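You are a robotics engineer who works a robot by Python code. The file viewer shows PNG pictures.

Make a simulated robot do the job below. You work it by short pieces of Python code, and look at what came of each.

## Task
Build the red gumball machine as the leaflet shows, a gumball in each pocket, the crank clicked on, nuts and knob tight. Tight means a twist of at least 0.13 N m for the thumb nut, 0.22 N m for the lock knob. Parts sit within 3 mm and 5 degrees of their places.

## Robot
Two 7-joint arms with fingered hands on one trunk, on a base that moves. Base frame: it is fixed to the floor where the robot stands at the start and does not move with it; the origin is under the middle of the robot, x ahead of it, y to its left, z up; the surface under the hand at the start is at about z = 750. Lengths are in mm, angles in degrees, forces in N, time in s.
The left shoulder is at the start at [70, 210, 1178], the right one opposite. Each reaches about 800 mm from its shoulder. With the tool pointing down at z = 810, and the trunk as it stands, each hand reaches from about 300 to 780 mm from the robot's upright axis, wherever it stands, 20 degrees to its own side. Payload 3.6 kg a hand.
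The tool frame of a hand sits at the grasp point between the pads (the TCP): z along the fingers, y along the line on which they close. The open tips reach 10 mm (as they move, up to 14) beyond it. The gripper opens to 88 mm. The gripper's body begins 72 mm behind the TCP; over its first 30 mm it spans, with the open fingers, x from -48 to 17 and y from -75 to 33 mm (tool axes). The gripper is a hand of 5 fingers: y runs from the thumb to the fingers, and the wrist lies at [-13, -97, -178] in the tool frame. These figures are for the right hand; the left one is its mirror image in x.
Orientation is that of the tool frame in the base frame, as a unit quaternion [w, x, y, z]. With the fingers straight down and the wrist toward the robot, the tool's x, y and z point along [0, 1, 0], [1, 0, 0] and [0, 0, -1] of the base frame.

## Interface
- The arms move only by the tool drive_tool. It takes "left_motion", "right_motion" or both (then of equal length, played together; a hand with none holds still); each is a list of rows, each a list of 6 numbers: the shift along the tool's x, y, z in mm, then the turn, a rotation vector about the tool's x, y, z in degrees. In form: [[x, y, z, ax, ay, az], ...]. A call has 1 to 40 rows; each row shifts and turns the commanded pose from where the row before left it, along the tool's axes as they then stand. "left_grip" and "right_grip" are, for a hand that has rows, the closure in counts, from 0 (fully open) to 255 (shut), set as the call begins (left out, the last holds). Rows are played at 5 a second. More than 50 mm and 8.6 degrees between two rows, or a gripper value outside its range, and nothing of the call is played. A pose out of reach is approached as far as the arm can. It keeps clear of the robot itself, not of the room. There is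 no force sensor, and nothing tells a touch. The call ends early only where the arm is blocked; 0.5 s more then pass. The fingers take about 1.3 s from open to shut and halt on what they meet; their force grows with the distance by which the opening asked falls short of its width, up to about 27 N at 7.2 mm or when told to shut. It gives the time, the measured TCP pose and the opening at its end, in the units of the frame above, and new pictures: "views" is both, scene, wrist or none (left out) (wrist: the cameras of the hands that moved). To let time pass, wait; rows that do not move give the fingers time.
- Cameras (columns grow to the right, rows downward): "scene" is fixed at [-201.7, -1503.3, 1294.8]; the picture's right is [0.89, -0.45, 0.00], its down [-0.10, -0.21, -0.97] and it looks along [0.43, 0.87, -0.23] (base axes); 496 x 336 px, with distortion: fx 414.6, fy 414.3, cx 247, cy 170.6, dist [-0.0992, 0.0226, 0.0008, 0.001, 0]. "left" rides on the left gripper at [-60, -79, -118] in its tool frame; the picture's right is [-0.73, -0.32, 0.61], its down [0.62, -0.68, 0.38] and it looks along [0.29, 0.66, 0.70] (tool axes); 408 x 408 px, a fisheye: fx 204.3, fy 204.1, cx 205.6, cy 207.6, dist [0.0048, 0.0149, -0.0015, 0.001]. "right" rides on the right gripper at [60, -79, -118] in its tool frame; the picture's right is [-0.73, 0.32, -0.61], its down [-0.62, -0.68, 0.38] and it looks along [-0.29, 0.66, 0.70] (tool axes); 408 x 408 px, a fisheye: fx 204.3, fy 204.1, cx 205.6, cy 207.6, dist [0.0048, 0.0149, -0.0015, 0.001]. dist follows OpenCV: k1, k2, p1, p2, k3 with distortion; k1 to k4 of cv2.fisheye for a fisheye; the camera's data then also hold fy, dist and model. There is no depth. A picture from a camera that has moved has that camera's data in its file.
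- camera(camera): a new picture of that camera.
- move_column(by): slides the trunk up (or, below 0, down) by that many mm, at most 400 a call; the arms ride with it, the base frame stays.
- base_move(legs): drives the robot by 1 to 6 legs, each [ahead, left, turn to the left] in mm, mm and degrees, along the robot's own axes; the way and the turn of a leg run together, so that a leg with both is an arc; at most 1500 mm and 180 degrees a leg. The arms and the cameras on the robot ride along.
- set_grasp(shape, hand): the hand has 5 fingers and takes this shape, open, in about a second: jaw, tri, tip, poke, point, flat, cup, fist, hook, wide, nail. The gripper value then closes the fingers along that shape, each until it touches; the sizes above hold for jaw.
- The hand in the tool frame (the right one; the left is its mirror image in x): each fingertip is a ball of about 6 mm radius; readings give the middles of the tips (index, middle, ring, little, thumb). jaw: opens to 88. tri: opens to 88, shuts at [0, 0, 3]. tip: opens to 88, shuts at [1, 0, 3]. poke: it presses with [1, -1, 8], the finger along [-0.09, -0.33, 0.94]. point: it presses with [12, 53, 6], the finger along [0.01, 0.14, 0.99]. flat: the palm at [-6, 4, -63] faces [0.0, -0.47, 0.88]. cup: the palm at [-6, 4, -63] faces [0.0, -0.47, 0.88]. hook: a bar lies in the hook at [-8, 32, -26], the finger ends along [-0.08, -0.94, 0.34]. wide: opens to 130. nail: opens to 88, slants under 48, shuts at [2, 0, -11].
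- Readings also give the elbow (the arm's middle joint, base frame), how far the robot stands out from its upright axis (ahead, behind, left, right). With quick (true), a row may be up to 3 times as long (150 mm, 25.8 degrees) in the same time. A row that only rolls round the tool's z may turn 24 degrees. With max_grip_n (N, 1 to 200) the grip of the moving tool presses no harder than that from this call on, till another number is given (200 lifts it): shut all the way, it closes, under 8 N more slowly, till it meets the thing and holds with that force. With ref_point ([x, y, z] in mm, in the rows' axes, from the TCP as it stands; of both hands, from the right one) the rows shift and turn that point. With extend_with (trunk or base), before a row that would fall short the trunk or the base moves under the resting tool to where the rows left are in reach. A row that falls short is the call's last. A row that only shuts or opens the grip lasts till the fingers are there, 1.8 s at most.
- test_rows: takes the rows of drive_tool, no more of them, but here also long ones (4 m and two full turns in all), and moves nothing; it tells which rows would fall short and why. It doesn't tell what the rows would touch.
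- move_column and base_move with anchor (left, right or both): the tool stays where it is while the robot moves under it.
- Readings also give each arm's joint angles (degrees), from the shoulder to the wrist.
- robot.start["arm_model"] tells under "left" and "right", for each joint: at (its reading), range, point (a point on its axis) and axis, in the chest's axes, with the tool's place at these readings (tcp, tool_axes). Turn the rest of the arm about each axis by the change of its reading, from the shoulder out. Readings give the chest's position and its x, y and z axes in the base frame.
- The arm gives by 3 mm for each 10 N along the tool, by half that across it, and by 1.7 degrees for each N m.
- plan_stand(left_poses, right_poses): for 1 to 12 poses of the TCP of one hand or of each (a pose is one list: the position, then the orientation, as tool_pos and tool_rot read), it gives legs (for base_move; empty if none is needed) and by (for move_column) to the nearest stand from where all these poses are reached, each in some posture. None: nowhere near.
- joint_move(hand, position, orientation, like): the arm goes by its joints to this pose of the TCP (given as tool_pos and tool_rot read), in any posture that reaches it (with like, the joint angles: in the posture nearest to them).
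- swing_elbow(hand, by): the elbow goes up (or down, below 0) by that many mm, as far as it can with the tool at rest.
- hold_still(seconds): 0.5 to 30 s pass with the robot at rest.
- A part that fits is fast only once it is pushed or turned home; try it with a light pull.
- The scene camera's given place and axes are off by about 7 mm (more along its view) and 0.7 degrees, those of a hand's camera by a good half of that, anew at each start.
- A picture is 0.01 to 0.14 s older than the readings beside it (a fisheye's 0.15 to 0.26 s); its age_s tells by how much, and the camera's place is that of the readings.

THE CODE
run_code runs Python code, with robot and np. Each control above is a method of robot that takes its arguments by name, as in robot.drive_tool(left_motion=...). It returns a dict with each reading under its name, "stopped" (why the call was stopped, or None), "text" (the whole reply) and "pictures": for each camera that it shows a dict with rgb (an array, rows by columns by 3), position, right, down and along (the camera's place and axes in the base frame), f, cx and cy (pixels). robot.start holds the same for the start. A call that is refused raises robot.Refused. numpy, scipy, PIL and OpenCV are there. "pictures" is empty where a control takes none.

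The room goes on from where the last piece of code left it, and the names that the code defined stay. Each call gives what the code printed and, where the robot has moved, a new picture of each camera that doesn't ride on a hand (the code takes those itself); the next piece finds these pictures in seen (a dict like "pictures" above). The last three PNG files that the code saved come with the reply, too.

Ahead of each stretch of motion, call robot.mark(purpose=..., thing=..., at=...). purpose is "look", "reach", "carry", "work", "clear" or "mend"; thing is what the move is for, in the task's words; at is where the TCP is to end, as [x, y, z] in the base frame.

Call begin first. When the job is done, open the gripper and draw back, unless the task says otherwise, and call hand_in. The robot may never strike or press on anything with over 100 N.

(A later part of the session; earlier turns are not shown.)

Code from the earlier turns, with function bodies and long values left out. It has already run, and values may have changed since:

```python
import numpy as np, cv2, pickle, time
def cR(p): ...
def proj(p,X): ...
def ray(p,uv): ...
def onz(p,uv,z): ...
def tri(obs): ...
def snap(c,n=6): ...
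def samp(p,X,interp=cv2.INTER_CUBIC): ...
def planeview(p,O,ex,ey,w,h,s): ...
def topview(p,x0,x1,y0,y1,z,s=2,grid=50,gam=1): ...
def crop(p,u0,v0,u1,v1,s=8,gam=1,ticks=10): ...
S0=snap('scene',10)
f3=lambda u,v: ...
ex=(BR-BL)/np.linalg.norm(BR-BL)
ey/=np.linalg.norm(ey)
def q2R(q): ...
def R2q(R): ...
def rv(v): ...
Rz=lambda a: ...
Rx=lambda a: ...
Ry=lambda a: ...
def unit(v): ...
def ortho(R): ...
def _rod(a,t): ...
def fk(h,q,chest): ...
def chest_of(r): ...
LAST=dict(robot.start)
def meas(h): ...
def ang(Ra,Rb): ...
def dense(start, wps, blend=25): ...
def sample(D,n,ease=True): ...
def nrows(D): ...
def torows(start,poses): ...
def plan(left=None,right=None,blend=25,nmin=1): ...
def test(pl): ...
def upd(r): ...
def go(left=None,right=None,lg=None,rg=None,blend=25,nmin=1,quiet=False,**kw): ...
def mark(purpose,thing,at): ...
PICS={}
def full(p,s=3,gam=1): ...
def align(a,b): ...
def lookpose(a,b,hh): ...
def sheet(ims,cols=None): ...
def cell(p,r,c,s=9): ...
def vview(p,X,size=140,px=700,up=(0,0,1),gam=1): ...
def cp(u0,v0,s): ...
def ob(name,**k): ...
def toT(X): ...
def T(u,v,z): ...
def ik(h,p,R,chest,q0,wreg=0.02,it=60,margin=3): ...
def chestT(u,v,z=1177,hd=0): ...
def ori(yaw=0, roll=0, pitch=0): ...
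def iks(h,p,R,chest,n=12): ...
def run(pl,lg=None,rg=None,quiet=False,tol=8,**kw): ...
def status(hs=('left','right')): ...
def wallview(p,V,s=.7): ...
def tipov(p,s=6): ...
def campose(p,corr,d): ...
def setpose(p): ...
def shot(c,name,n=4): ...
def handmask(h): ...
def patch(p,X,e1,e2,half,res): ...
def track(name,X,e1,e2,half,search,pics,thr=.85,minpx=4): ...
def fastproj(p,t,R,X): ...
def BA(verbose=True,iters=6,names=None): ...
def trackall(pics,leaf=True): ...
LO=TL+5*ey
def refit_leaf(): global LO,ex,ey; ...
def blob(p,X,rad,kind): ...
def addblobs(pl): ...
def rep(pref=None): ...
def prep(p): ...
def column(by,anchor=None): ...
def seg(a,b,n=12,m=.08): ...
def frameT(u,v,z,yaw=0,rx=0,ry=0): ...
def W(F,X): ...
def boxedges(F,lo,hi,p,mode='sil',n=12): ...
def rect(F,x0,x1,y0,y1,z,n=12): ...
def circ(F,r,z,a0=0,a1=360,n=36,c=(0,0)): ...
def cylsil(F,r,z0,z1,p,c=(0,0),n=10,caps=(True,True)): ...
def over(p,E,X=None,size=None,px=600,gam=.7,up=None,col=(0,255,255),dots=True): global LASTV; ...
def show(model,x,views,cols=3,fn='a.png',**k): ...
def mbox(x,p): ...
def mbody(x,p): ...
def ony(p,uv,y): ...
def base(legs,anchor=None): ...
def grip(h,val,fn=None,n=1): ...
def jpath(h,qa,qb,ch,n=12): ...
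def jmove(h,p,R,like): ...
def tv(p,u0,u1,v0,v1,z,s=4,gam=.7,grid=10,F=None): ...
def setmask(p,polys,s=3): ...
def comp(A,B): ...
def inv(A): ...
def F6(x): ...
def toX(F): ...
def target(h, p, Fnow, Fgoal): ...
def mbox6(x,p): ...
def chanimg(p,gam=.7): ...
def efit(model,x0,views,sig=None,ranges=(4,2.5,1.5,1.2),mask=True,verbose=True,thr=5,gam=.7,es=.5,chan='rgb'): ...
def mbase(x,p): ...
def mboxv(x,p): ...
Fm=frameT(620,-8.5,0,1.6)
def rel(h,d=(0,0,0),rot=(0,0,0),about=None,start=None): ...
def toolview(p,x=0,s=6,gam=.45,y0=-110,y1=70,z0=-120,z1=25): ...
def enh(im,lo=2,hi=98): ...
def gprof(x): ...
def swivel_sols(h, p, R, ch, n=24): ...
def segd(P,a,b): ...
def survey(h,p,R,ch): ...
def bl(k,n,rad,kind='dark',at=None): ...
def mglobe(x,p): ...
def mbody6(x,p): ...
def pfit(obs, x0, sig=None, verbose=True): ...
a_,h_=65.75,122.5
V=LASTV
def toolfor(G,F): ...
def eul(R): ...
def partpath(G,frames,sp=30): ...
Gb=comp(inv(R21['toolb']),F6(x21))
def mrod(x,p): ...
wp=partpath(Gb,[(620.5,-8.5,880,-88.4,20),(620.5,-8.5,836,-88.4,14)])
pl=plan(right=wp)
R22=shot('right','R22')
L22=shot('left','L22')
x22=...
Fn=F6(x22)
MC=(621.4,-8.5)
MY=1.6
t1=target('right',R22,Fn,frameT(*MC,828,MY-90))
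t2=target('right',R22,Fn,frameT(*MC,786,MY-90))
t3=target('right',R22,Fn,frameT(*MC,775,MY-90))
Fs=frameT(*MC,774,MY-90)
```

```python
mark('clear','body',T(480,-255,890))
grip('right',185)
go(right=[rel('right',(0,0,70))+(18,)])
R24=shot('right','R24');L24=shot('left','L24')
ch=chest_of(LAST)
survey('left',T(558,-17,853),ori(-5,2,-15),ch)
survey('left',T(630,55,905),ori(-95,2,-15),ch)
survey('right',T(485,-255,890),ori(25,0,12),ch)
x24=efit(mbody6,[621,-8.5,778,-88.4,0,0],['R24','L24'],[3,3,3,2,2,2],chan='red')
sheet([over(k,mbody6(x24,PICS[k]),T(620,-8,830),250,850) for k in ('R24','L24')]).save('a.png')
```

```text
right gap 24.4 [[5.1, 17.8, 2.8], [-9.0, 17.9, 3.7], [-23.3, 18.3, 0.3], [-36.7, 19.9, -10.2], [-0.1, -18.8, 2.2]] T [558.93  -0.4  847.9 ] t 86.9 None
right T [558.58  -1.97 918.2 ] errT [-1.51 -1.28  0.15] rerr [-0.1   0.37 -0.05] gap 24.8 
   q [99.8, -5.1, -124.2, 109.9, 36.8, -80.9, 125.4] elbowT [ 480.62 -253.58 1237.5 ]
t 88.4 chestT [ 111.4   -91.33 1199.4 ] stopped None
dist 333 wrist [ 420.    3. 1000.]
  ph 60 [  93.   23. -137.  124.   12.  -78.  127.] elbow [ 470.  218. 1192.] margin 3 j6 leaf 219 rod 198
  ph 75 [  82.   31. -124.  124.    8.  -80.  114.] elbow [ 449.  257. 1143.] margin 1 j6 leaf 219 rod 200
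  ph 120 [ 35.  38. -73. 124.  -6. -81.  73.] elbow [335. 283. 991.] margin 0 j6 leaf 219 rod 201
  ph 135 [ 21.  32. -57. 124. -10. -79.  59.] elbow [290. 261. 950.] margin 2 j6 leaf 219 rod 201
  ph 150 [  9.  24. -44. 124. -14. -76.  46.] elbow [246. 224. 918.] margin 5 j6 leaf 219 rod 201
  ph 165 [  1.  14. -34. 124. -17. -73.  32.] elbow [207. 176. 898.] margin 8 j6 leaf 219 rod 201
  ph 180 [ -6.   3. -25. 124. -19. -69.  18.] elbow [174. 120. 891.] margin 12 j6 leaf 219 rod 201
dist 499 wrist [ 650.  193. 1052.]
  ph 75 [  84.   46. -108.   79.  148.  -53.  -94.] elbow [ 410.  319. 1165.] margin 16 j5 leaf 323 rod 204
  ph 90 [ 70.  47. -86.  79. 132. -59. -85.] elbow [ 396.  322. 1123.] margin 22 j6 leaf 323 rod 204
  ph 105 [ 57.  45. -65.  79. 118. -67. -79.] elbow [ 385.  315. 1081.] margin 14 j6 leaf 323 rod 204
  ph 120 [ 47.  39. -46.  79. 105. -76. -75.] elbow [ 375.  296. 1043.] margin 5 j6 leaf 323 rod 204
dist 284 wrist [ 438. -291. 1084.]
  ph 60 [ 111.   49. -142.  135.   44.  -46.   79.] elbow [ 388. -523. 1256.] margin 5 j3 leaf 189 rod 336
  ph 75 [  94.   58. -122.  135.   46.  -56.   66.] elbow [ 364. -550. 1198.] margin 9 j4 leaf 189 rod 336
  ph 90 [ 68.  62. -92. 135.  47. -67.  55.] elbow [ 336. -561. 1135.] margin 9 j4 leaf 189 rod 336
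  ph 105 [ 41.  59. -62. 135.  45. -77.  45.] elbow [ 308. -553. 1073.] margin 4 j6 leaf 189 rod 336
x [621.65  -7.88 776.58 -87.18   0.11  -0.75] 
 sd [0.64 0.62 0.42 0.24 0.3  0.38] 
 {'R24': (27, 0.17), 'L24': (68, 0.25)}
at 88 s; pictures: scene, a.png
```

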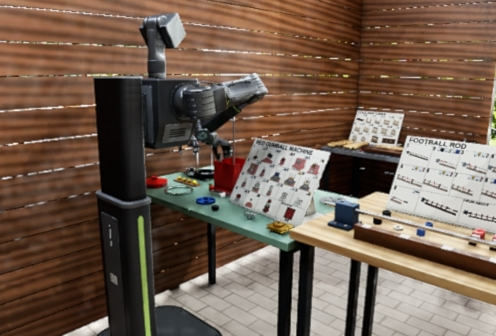

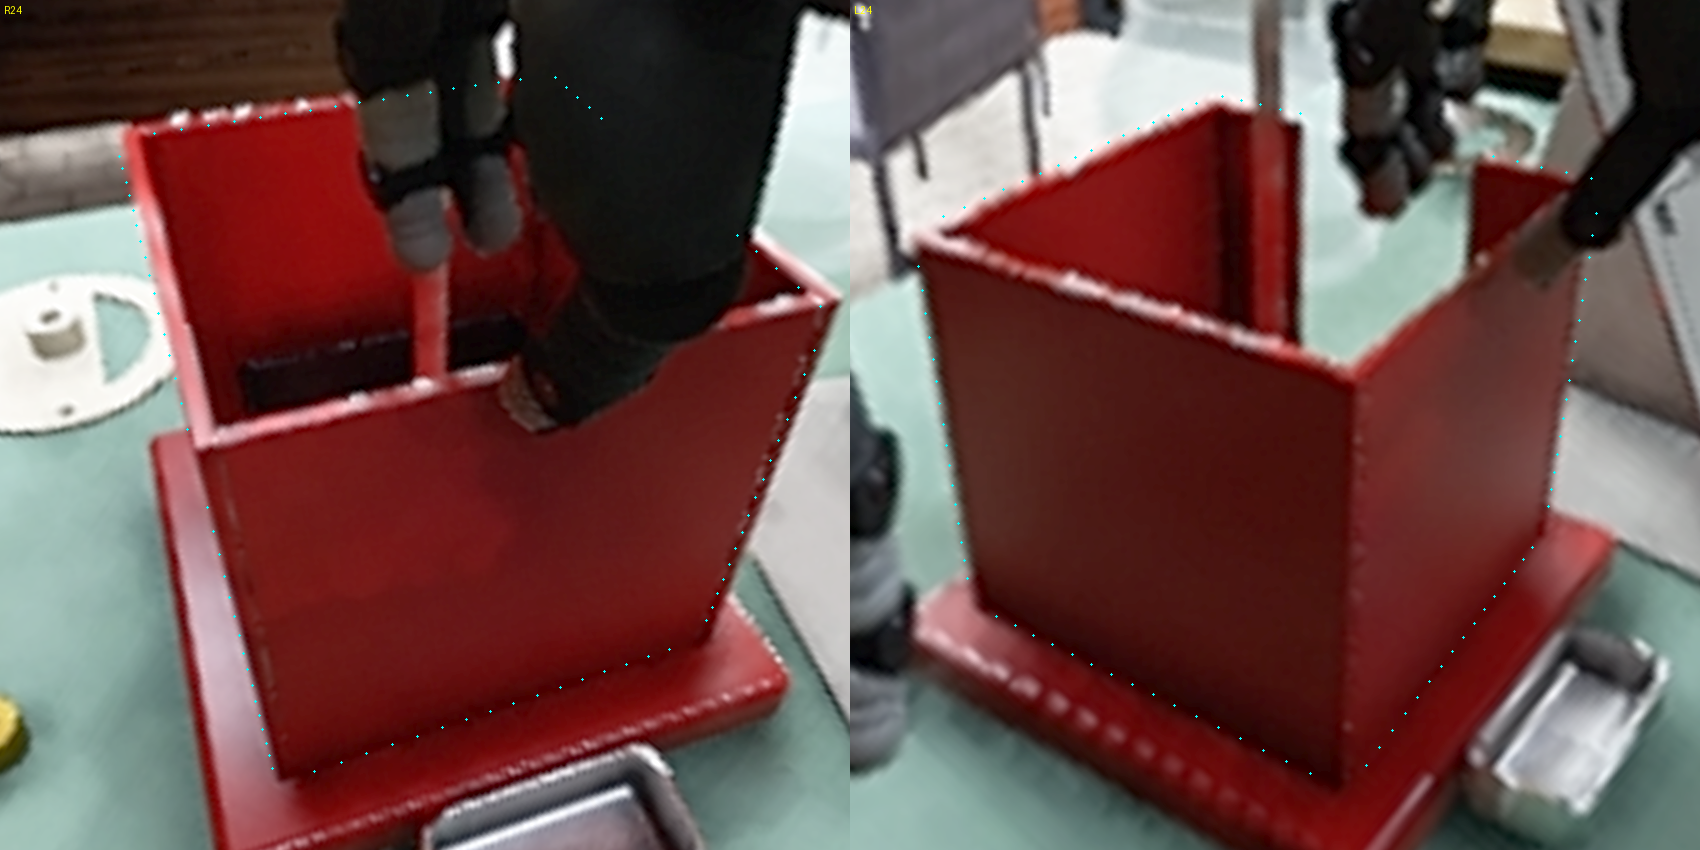

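```python
base([[-45,0,0]])
Fs=frameT(*MC,774.5,MY-90)
def mirrorG(G):  # right-hand grip -> left-hand grip on the same wall (body mirrored in its x)
    M=np.diag([-1,1,1.]); return M@G[0],M@G[1]@M
Gl=mirrorG(Gb); tl=toolfor(Gl,Fs); print(toT(tl[0]),eul(tl[1]))
mark('reach','body',tl[0])
upd(robot.set_grasp(shape='jaw',hand='left'))
pl=plan(left=[(tl[0]+T(-10,60,90),tl[1]),(tl[0]+[0,0,75],tl[1],20)],right=[(T(480,-120,925),ori(15,0,0)),(T(465,-255,890),ori(25,0,12))]); test(pl); run(pl,lg=180,rg=120)
R25=shot('right','R25');L25=shot('left','L25')
sheet([over(k,mbody6(toX(Fs),PICS[k]),T(620,-8,850),280,850) for k in ('R25','L25')]).save('a.png'); full(R25,3,.7).save('b.png')
```

```text
left T [488.43 216.05 916.7 ] errT [0. 0. 0.] rerr [0. 0. 0.] gap 58.2 
   q [34.1, 83.5, -50.4, 114.4, 99.1, -45.2, -35.4] elbowT [ 180.7   417.42 1164.4 ]
right T [513.95  -0.38 917.  ] errT [0. 0. 0.] rerr [0. 0. 0.] gap 24.8 
   q [99.7, -5.1, -124.2, 109.9, 36.8, -81.0, 125.4] elbowT [ 435.7  -252.21 1237.8 ]
t 90.2 chestT [  66.24  -91.56 1198.8 ] stopped None
[494.0, 267.0, 581.0, 268.0] [95.2, -64.5, 19.5]
[558.44 -20.52 846.84] [ -3.75   2.95 -15.93]
12 rows: every row is in reach
left fingertips at the last pose, as now bent (base frame): [[581.0, 173.0, 933.0], [578.0, 188.0, 933.0], [570.0, 199.0, 934.0], [561.0, 209.0, 949.0], [487.0, 153.0, 907.0]]
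right fingertips at the last pose, as now bent (base frame): [[532.0, -70.0, 883.0], [542.0, -80.0, 883.0], [552.0, -90.0, 886.0], [564.0, -96.0, 896.0], [510.0, -99.0, 892.0]]
left T [557.02 -21.36 920.6 ] errT [-1.42 -0.84 -1.24] rerr [ 0.14  0.07 -0.06] gap 26.4 
   q [81.6, 35.6, -108.6, 123.5, 16.7, -81.0, 98.7] elbowT [ 395.9   270.78 1156.8 ]
right T [ 464.83 -255.94  891.1 ] errT [-0.17 -0.94  1.1 ] rerr [0.1  0.03 0.2 ] gap 45.3 
   q [98.2, 54.8, -124.9, 130.1, 49.5, -52.2, 65.3] elbowT [ 330.74 -537.22 1214.9 ]
t 94.7 chestT [  66.15  -94.5  1202.9 ] stopped None
at 95 s; pictures: scene, a.png, b.png
```

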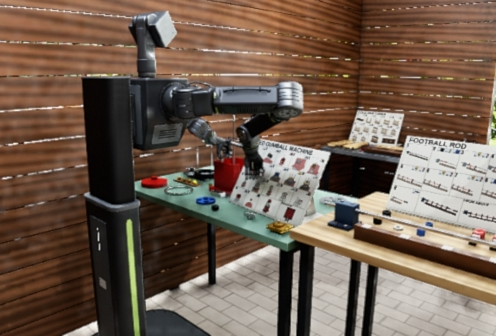

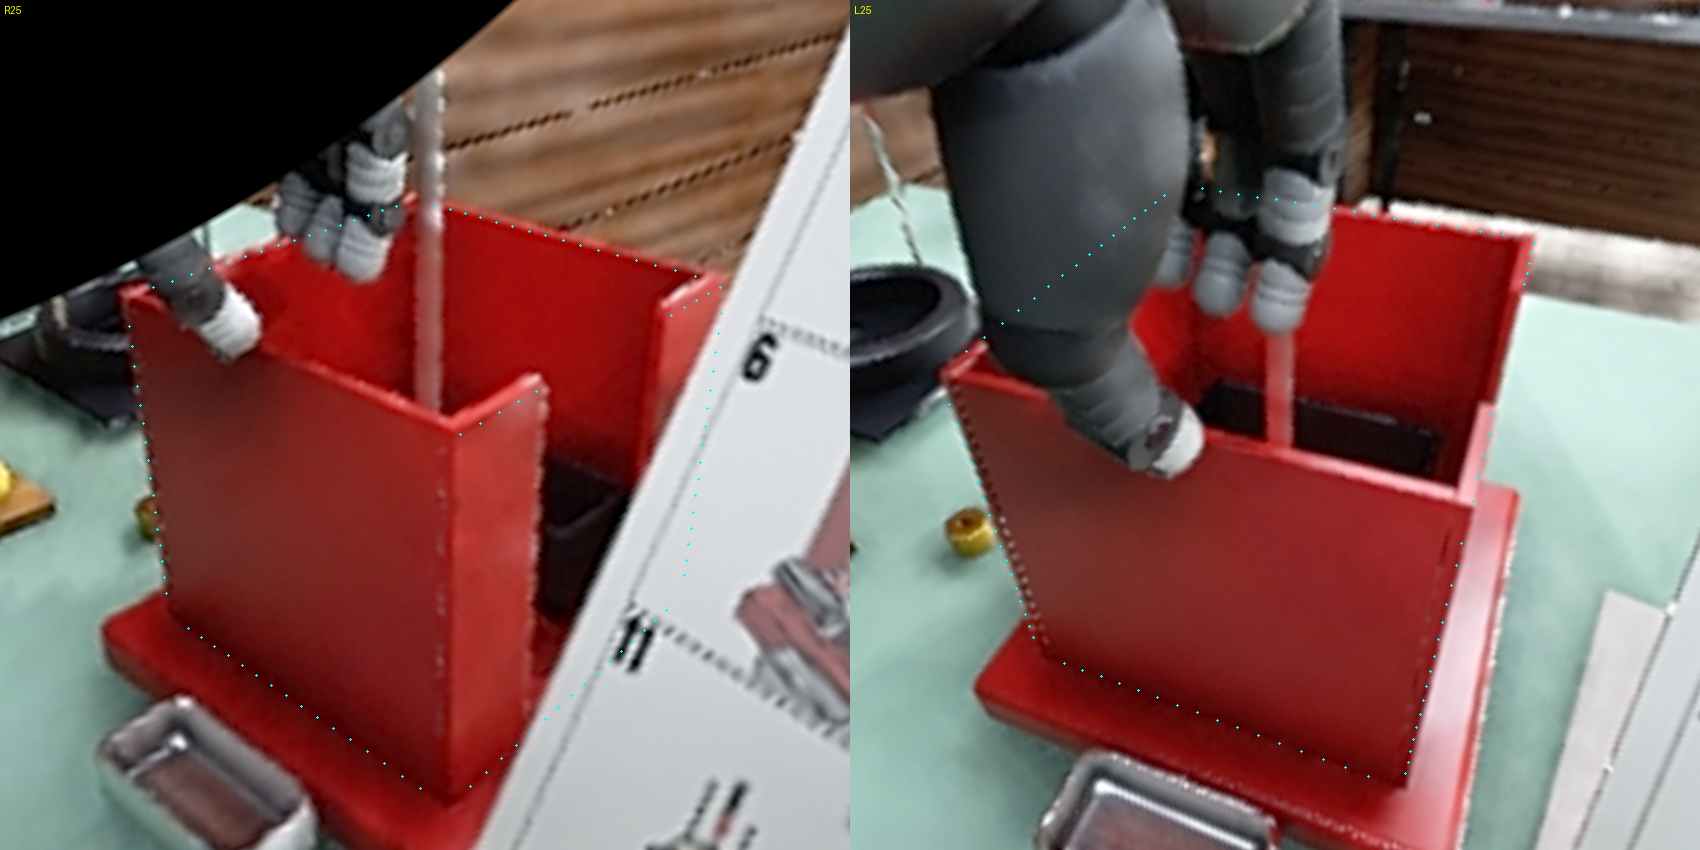

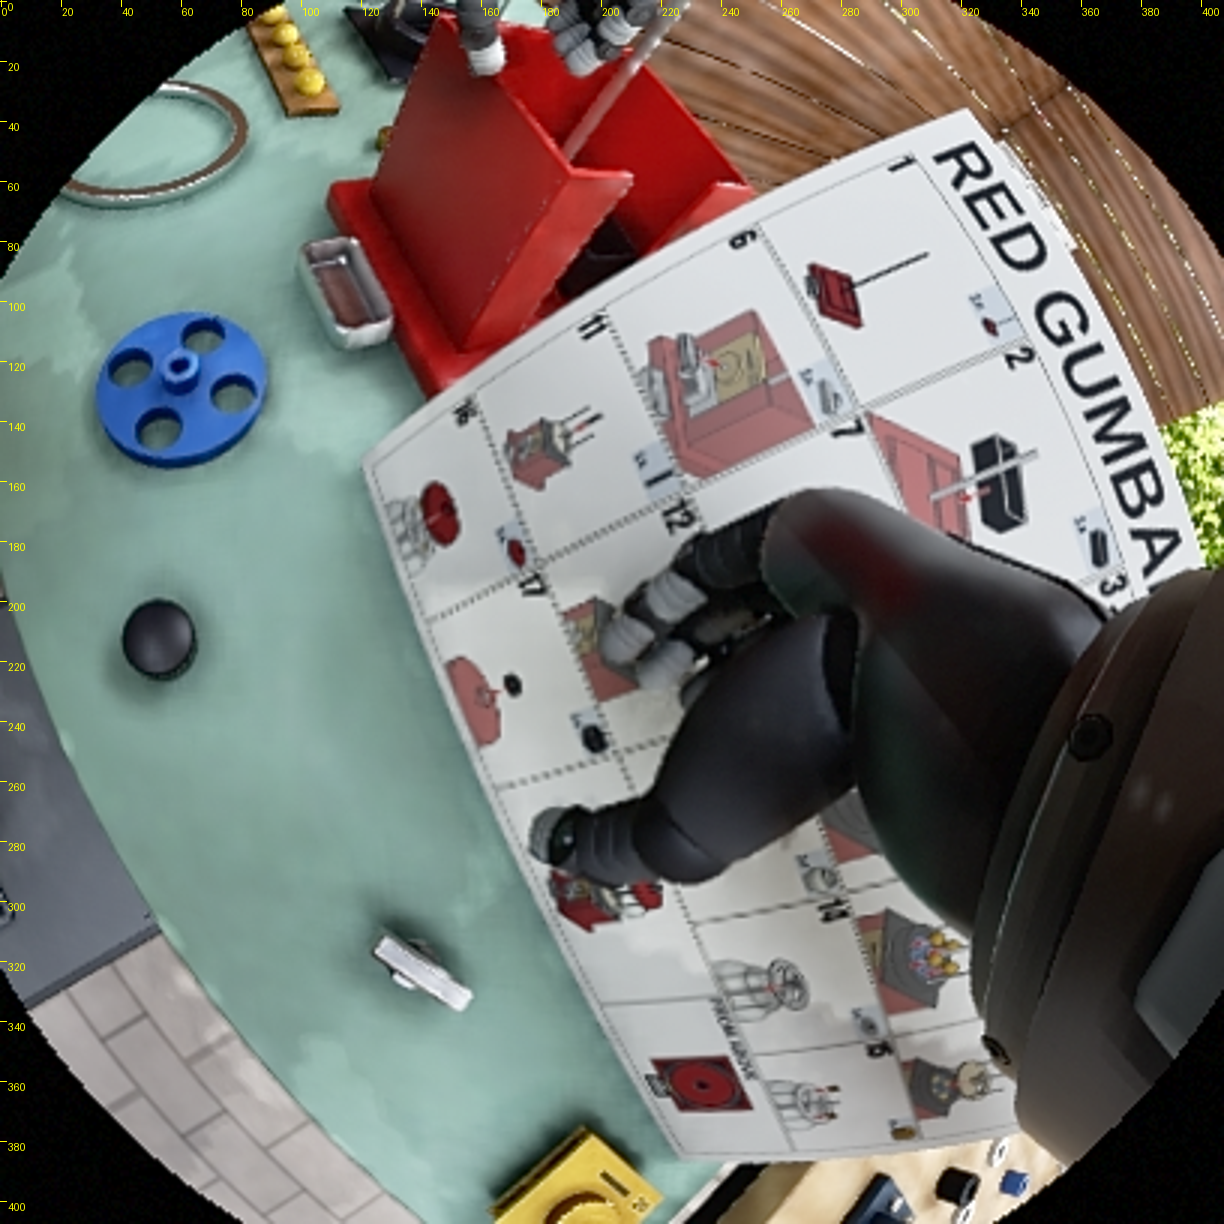

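```python
go(left=[(tl[0]+T(-1,0,2),tl[1],14)])
grip('left',255,200,2)
mark('carry','body',T(633,55,847))
go(left=[rel('left',(0,0,22))+(6,)])
R26=shot('right','R26');L26=shot('left','L26')
Fn=comp(L26['toolb'],Gl)
sheet([over(k,mbody6(toX(Fn),PICS[k]),T(620,-8,850),280,850) for k in ('R26','L26')]).save('a.png')
```

```text
left T [556.56 -23.85 849.  ] errT [-0.88 -3.33  0.16] rerr [ 0.14  0.07 -0.06] gap 26.4 
   q [73.4, 32.8, -112.6, 115.5, 7.2, -77.1, 102.9] elbowT [ 389.17  261.38 1111.4 ]
t 96.6 chestT [  65.39  -94.55 1200.5 ] stopped None
left gap 1.5 [[-3.6, 7.0, 2.6], [6.9, 5.1, 3.8], [23.1, 3.6, -0.3], [35.6, 5.1, -9.8], [-1.2, -4.1, 1.3]] T [557.07 -23.61 848.8 ] t 98.5 None
left T [558.53 -21.9  869.6 ] errT [ 1.09 -1.37 -1.24] rerr [-0.15  0.72 -0.02] gap 0.0 
   q [75.9, 33.8, -111.6, 117.9, 10.4, -77.7, 101.7] elbowT [ 389.4   261.41 1125.1 ]
t 100.1 chestT [  67.55  -95.63 1200.7 ] stopped None
at 100 s; pictures: scene, a.png
```

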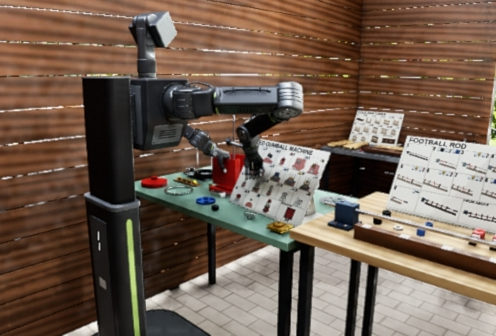

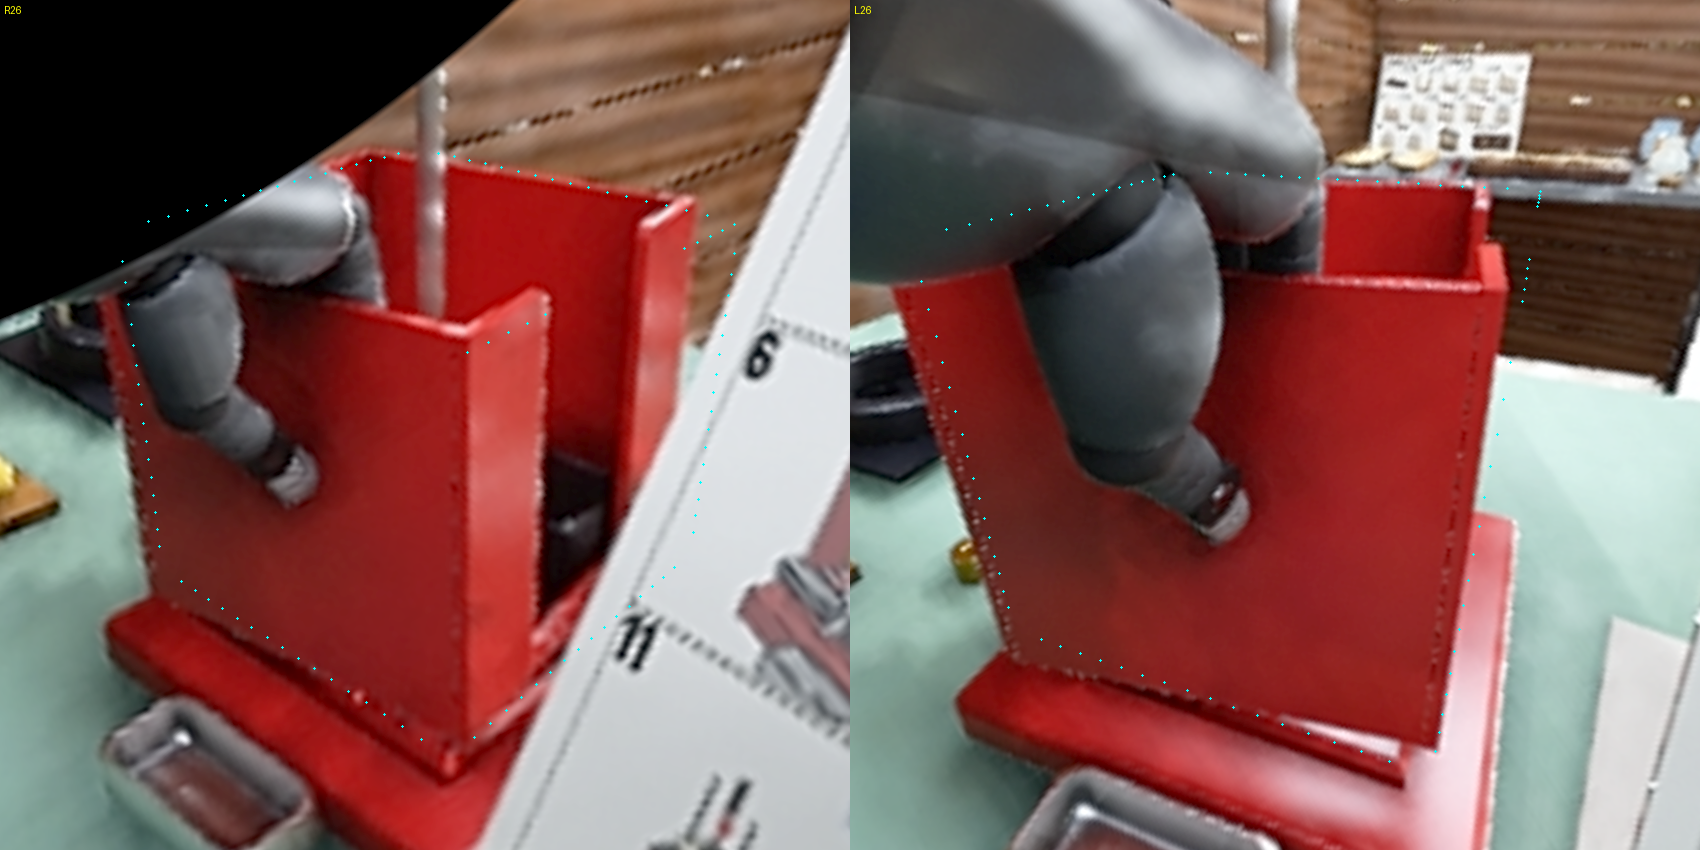

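```python
s_=30.25
def clicks(n,lst,dx=0): return [(n,V[n](x-dx,y),M) for (x,y),M in lst]
x26=pfit(clicks('R26',[((468,335),(a_,-a_,h_)),((463,748),(a_,-a_,0)),((696,202),(a_,a_,h_)),((367,151),(-a_,a_,h_)),((150,595),(-a_,-a_,0)),((547,296),(a_,-s_,h_)),((645,232),(a_,s_,h_))])+
 clicks('L26',[((1507,290),(a_,-a_,h_)),((1440,750),(a_,-a_,0)),((1490,183),(a_,a_,h_)),((1010,660),(-a_,-a_,0))],850),toX(Fn))
Gl=comp(inv(L26['toolb']),F6(x26)); print(toT(W(F6(x26),[(-a_,-a_,0),(-a_,a_,0),(a_,a_,0),(a_,-a_,0)])))
for F in (frameT(*MC,815,MY-90),frameT(*MC,835,MY-180)):
    t=toolfor(Gl,F); print(toT(t[0]),eul(t[1]))
```

```text
x [619.32  -5.12 794.2  -82.05  -2.25   0.21] sd [0.49 0.43 0.35 0.21 0.17 0.21] 
 res [-0.8  0.9  1.6  0.1  0.   0.3 -0.1  0.8  0.4 -0.5 -0.2 -0.4  0.5  0.5 -0.2  0.   0.7 -0.3 -0.7  0.3 -0.7  0.7]
[[545.1   50.87 792.28]
 [675.34  69.04 791.08]
 [693.53 -61.1  796.13]
 [563.3  -79.27 797.33]]
[558.09 -21.42 888.55] [-10.14   5.02 -15.29]
[608.48  54.81 908.55] [-100.14    5.02  -15.29]
at 100 s; pictures: none, as the robot has not moved
```

```python
wp=partpath(Gl,[(*MC,800,MY-90,6),(*MC,834,MY-90,12)]+[(*MC,838,MY-90-90*t,22) for t in np.linspace(1/6,1,6)])
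pl=plan(left=wp,blend=8); test(pl); run(pl)
R27=shot('right','R27');L27=shot('left','L27')
Fn=comp(L27['toolb'],Gl)
sheet([over(k,mbody6(toX(Fn),PICS[k]),T(620,-8,865),290,850) for k in ('R27','L27')]).save('a.png')
```

```text
25 rows: every row is in reach
left fingertips at the last pose, as now bent (base frame): [[553.0, 247.0, 911.0], [567.0, 252.0, 910.0], [578.0, 255.0, 914.0], [589.0, 259.0, 926.0], [554.0, 258.0, 908.0]]
left T [609.38  52.81 911.4 ] errT [ 0.9  -2.   -0.15] rerr [ 0.17 -0.26  0.03] gap 0.5 
   q [96.0, 36.9, -129.8, 71.3, -8.1, 55.2, 67.0] elbowT [ 392.67  280.83 1208.7 ]
t 105.9 chestT [  68.59  -94.2  1198.5 ] stopped None
at 106 s; pictures: scene, a.png
```

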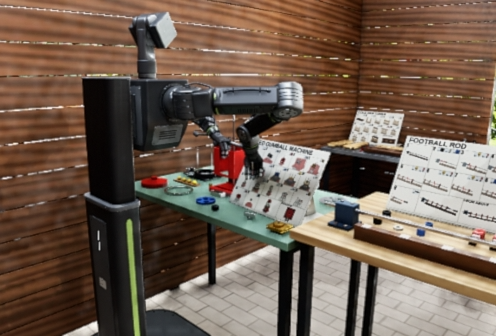

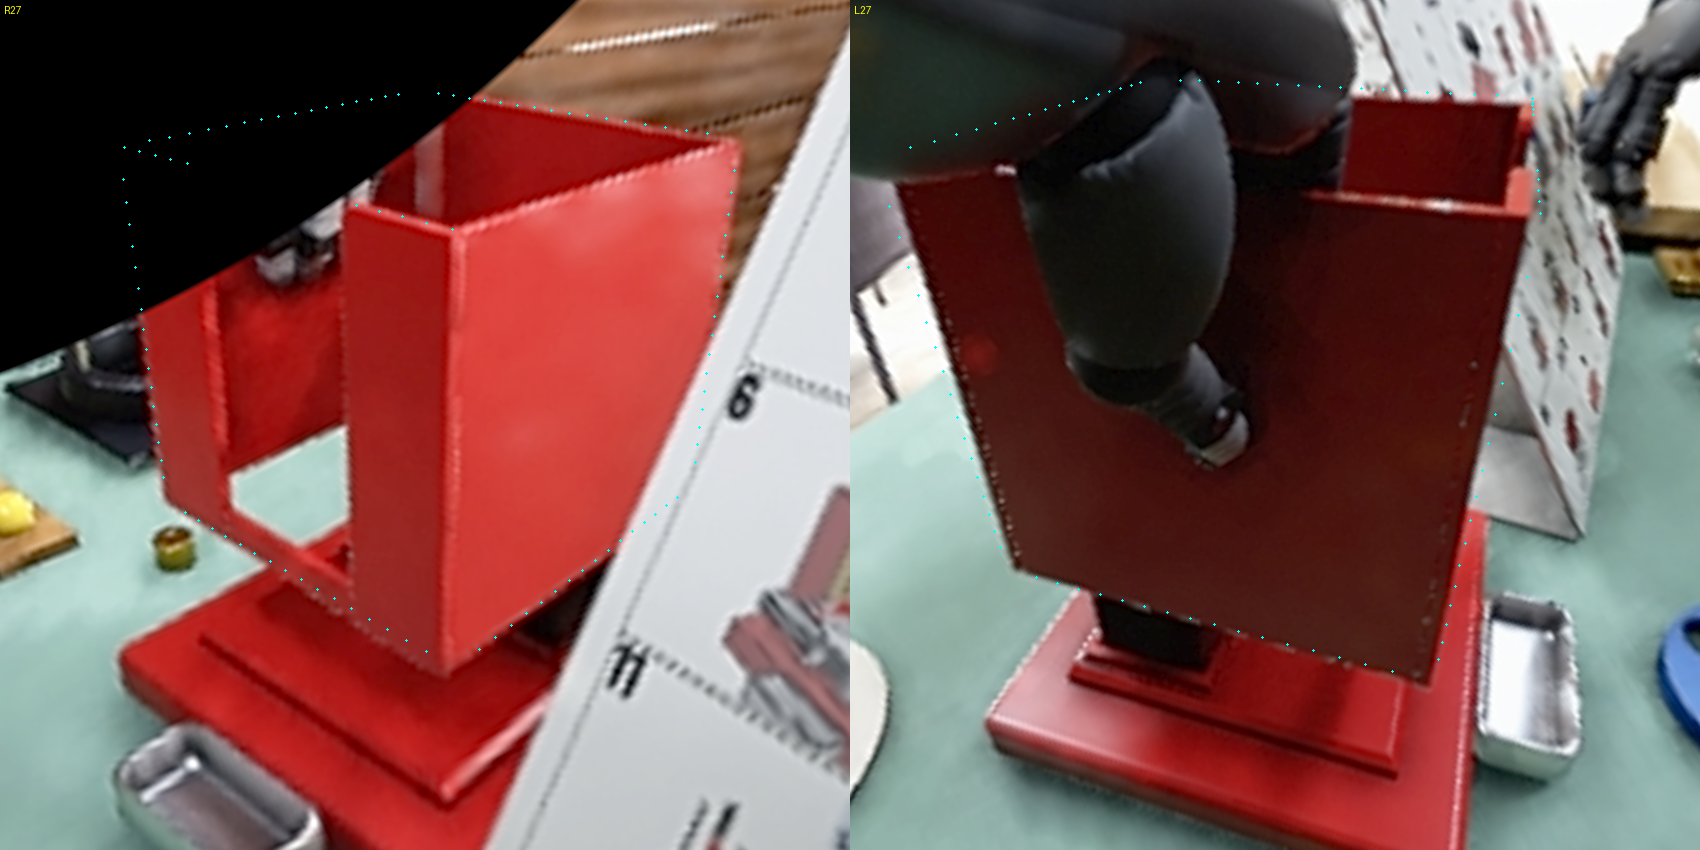

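```python
x27=pfit(clicks('R27',[((457,234),(a_,a_,h_)),((446,680),(a_,a_,0)),((741,143),(-a_,a_,h_)),((167,502),(a_,-a_,0)),((348,204),(a_,s_,h_))])+
 clicks('L27',[((1530,214),(a_,-a_,h_)),((1428,686),(a_,-a_,0)),((897,182),(-a_,-a_,h_)),((1015,570),(-a_,-a_,0)),((1533,103),(a_,a_,h_))],850),toX(Fn))
xp=pfit(clicks('R27',[((200,632),(-60,60,0)),((446,787),(-60,-60,0)),((447,803),(-60,-60,-7))])+clicks('L27',[((1071,668),(60,60,0)),((1396,756),(-60,60,0)),((1072,681),(60,60,-7)),((1395,774),(-60,60,-7))],850),[*MC,781,MY,0,0],[5,5,5,1,.01,.01])
```

```text
x [ 620.38  -10.83  836.05 -179.74    0.44    0.79] sd [0.35 0.43 0.28 0.19 0.17 0.16] 
 res [ 0.   0.5  0.3 -0.8 -0.2  1.7 -0.3 -0.2 -0.3  0.3  0.5  0.8  0.2 -1.6 -4.9  0.3 -0.2 -0.1 -0.3 -0.9]
x [620.8   -9.61 784.06   2.06  -0.     0.  ] sd [0.36 0.44 0.63 0.23 0.01 0.01] 
 res [ 0.7 -0.8  0.2  0.8 -0.   0.8 -0.4  0.6  2.   0.1 -0.4 -0.1  0.4 -0.4]
at 106 s; pictures: none, as the robot has not moved
```

```python
Fn=F6(x27); M2=(620.9,-9.4)
t1=target('left',L27,Fn,frameT(*M2,828,1.8-180)); t2=target('left',L27,Fn,frameT(*M2,790,1.8-180))
go(left=[t1+(6,),t2+(10,)])
R28=shot('right','R28');L28=shot('left','L28')
Fn=frameT(*M2,790,1.8-180)
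sheet([over(k,mbody6(toX(Fn),PICS[k]),T(620,-8,835),250,900,.55) for k in ('R28','L28')]).save('a.png')
```

```text
left T [606.92  54.85 864.3 ] errT [ 0.74 -1.6  -0.52] rerr [ 0.07 -0.18  0.1 ] gap 0.1 
   q [87.1, 36.9, -124.9, 67.6, -10.5, 52.8, 63.8] elbowT [ 392.62  278.3  1172.6 ]
t 107.9 chestT [  66.47  -94.51 1202.6 ] stopped None
at 108 s; pictures: scene, a.png
```

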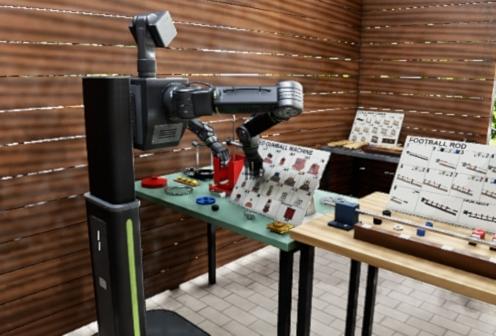

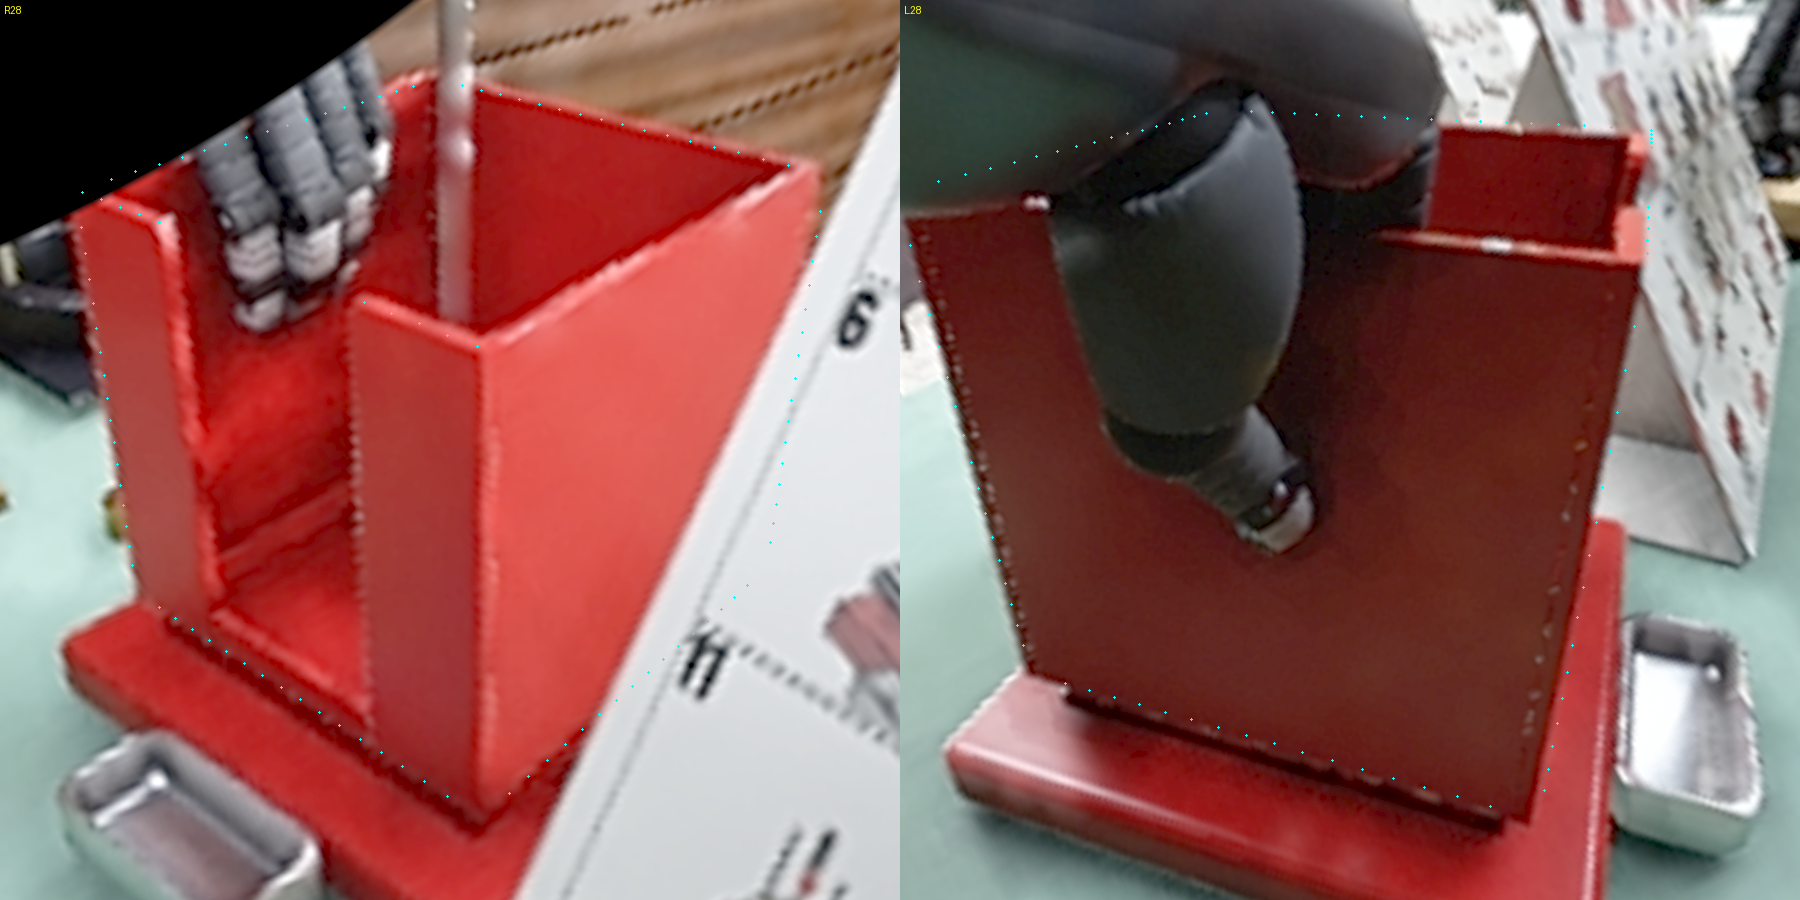

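```python
go(left=[rel('left',(-0.6,0,-8))+(4,),rel('left',(-0.6,0,-17))+(3,)])
R29=shot('right','R29');L29=shot('left','L29')
Fs=frameT(*M2,775,1.8-180)
sheet([over(k,mbody6(toX(Fs),PICS[k]),T(620,-8,825),250,900,.55) for k in ('R29','L29')]).save('a.png')
```

```text
left T [607.19  54.12 849.8 ] errT [ 1.61 -2.33  1.98] rerr [ 0.07 -0.18  0.1 ] gap 0.2 
   q [84.5, 36.0, -124.1, 65.1, -10.2, 53.3, 62.2] elbowT [ 391.19  276.05 1162.5 ]
t 109.3 chestT [  66.14  -94.82 1202.6 ] stopped None
at 109 s; pictures: scene, a.png
```

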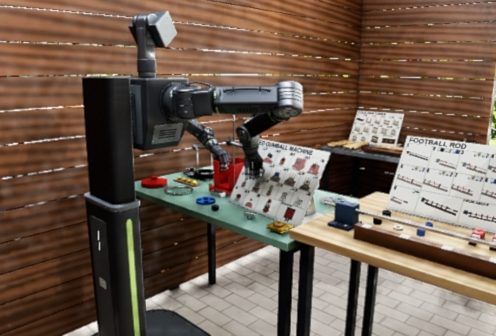

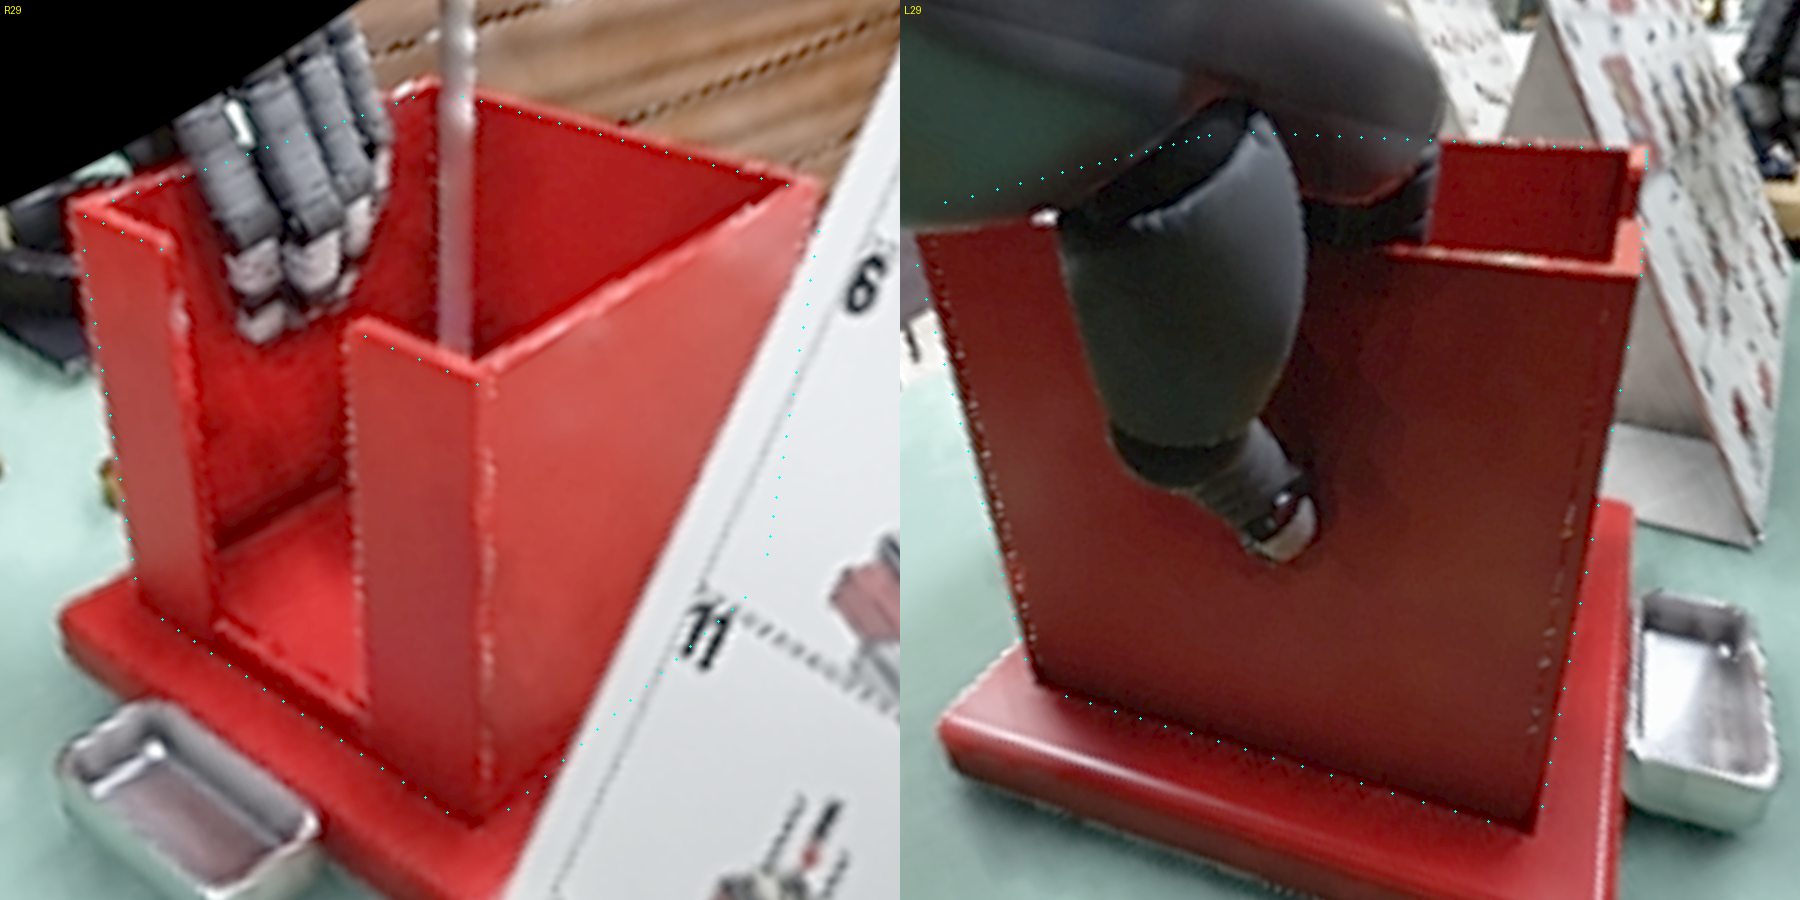

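```python
mark('clear','body',T(606,75,935))
grip('left',185)
go(left=[rel('left',(0,0,72))+(18,)])
R30=shot('right','R30');L30=shot('left','L30')
sheet([over(k,mbody6(toX(Fs),PICS[k]),T(620,-8,835),250,900,.55) for k in ('R30','L30')]).save('a.png')
XC=T(683,412,765)
sheet([over(k,[],XC,115,450,.7) for k in ('L0','L2','L4','L5','L8','L9','L10','L15','R15','R18','S0','R19')],4).save('b.png')
```

```text
left gap 25.6 [[-5.2, 18.4, 4.2], [8.4, 18.3, 2.1], [23.1, 19.5, -0.5], [35.2, 19.8, -10.7], [0.6, -18.8, 2.3]] T [605.69  54.97 848.9 ] t 110.8 None
left T [606.7   53.34 919.7 ] errT [ 1.12 -3.12 -0.12] rerr [ 0.1  -0.07  0.09] gap 25.2 
   q [94.6, 40.0, -125.4, 74.0, -12.6, 53.4, 70.0] elbowT [ 386.09  294.3  1205.1 ]
t 112.3 chestT [  65.37  -94.01 1202.8 ] stopped None
Traceback (most recent call last):
  File "code67", line 8, in <module>
    sheet([over(k,[],XC,115,450,.7) for k in ('L0','L2','L4','L5','L8','L9','L10','L15','R15','R18','S0','R19')],4).save('b.png')
           ~~~~^^^^^^^^^^^^^^^^^^^^
  File "code23", line 76, in over
    dr.text((4,4),p['name'],fill=(255,255,0))
                  ~^^^^^^^^
KeyError: 'name'
at 112 s; pictures: scene, a.png
```

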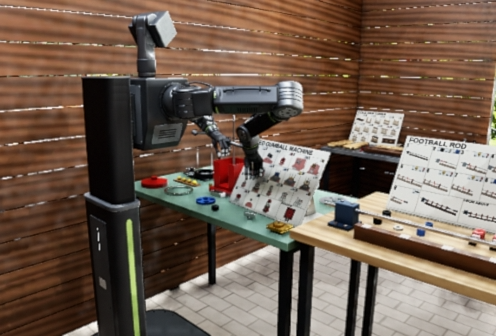

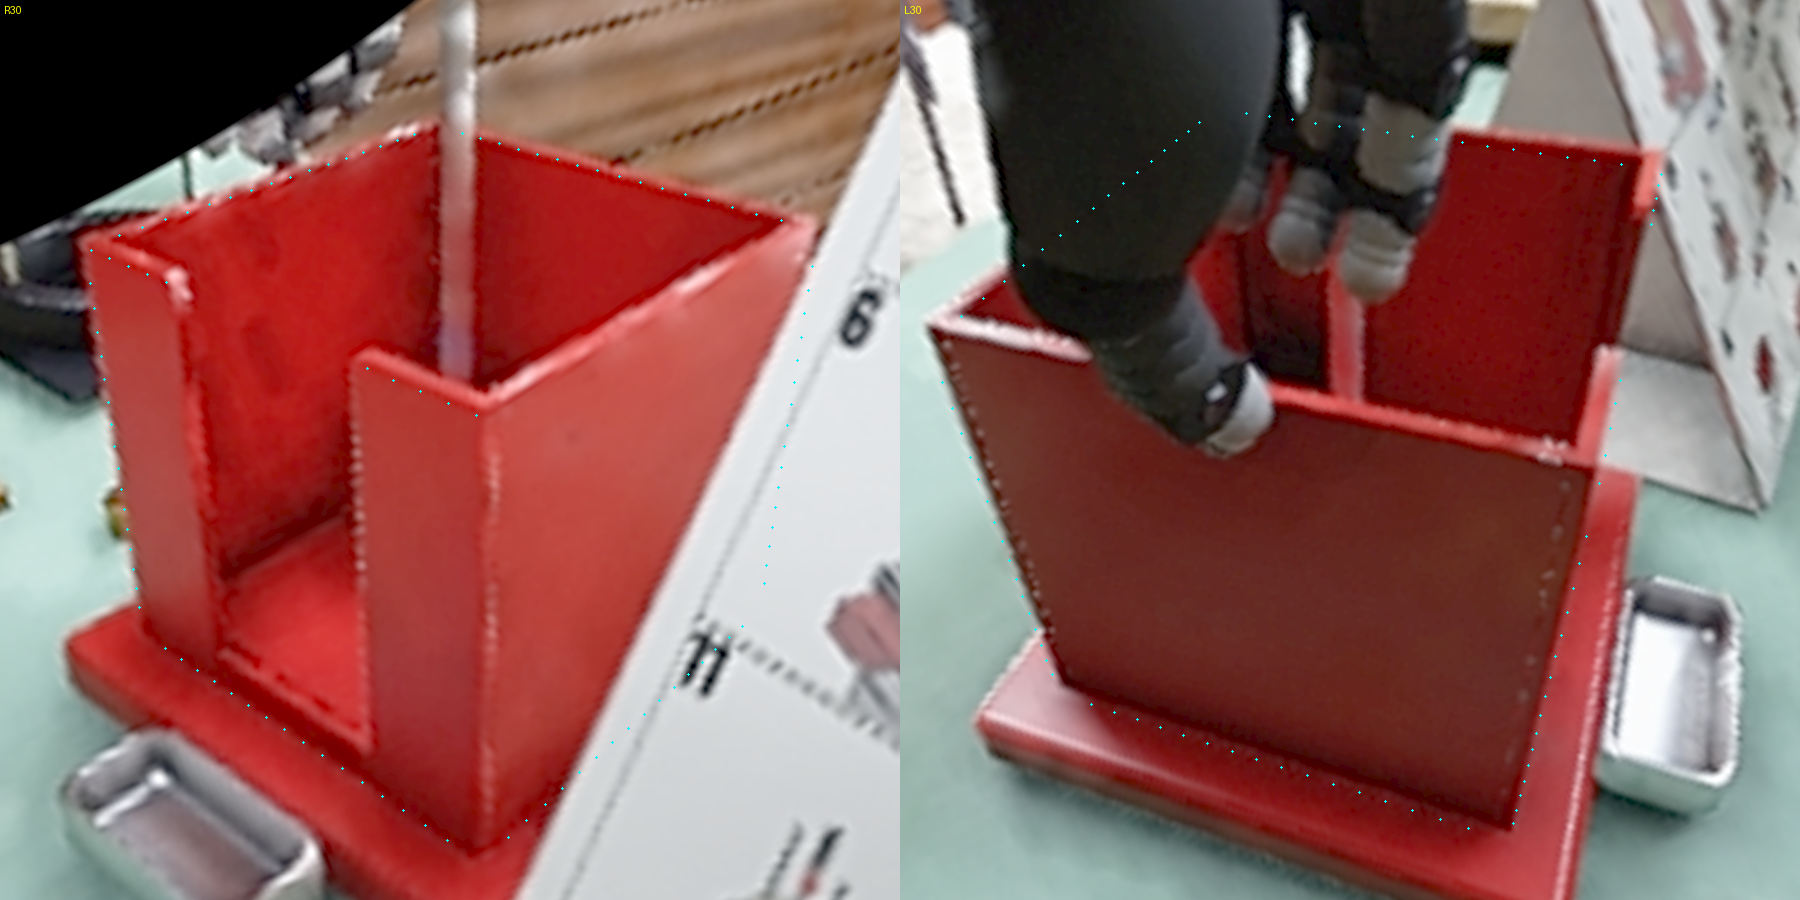

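```python
S0['name']='S0'
sheet([over(k,[],XC,115,450,.7) for k in ('L0','L2','L4','L5','L8','L9','L10','L15','R15','R18','S0','R19')],4).save('b.png')
sheet([vview(PICS['lf2'],LO+x_*ex+y_*ey,45,600,up=-ey) for x_,y_ in ((262,68),(303,38),(352,88))]+[vview(PICS['lf1'],LO+x_*ex+y_*ey,45,600,up=-ey) for x_,y_ in ((262,68),(303,38))]+[vview(PICS['lf0'],LO+47*ex+135*ey,45,600,up=-ey)],3).save('a.png')
```

```text
at 112 s; pictures: b.png, a.png
```

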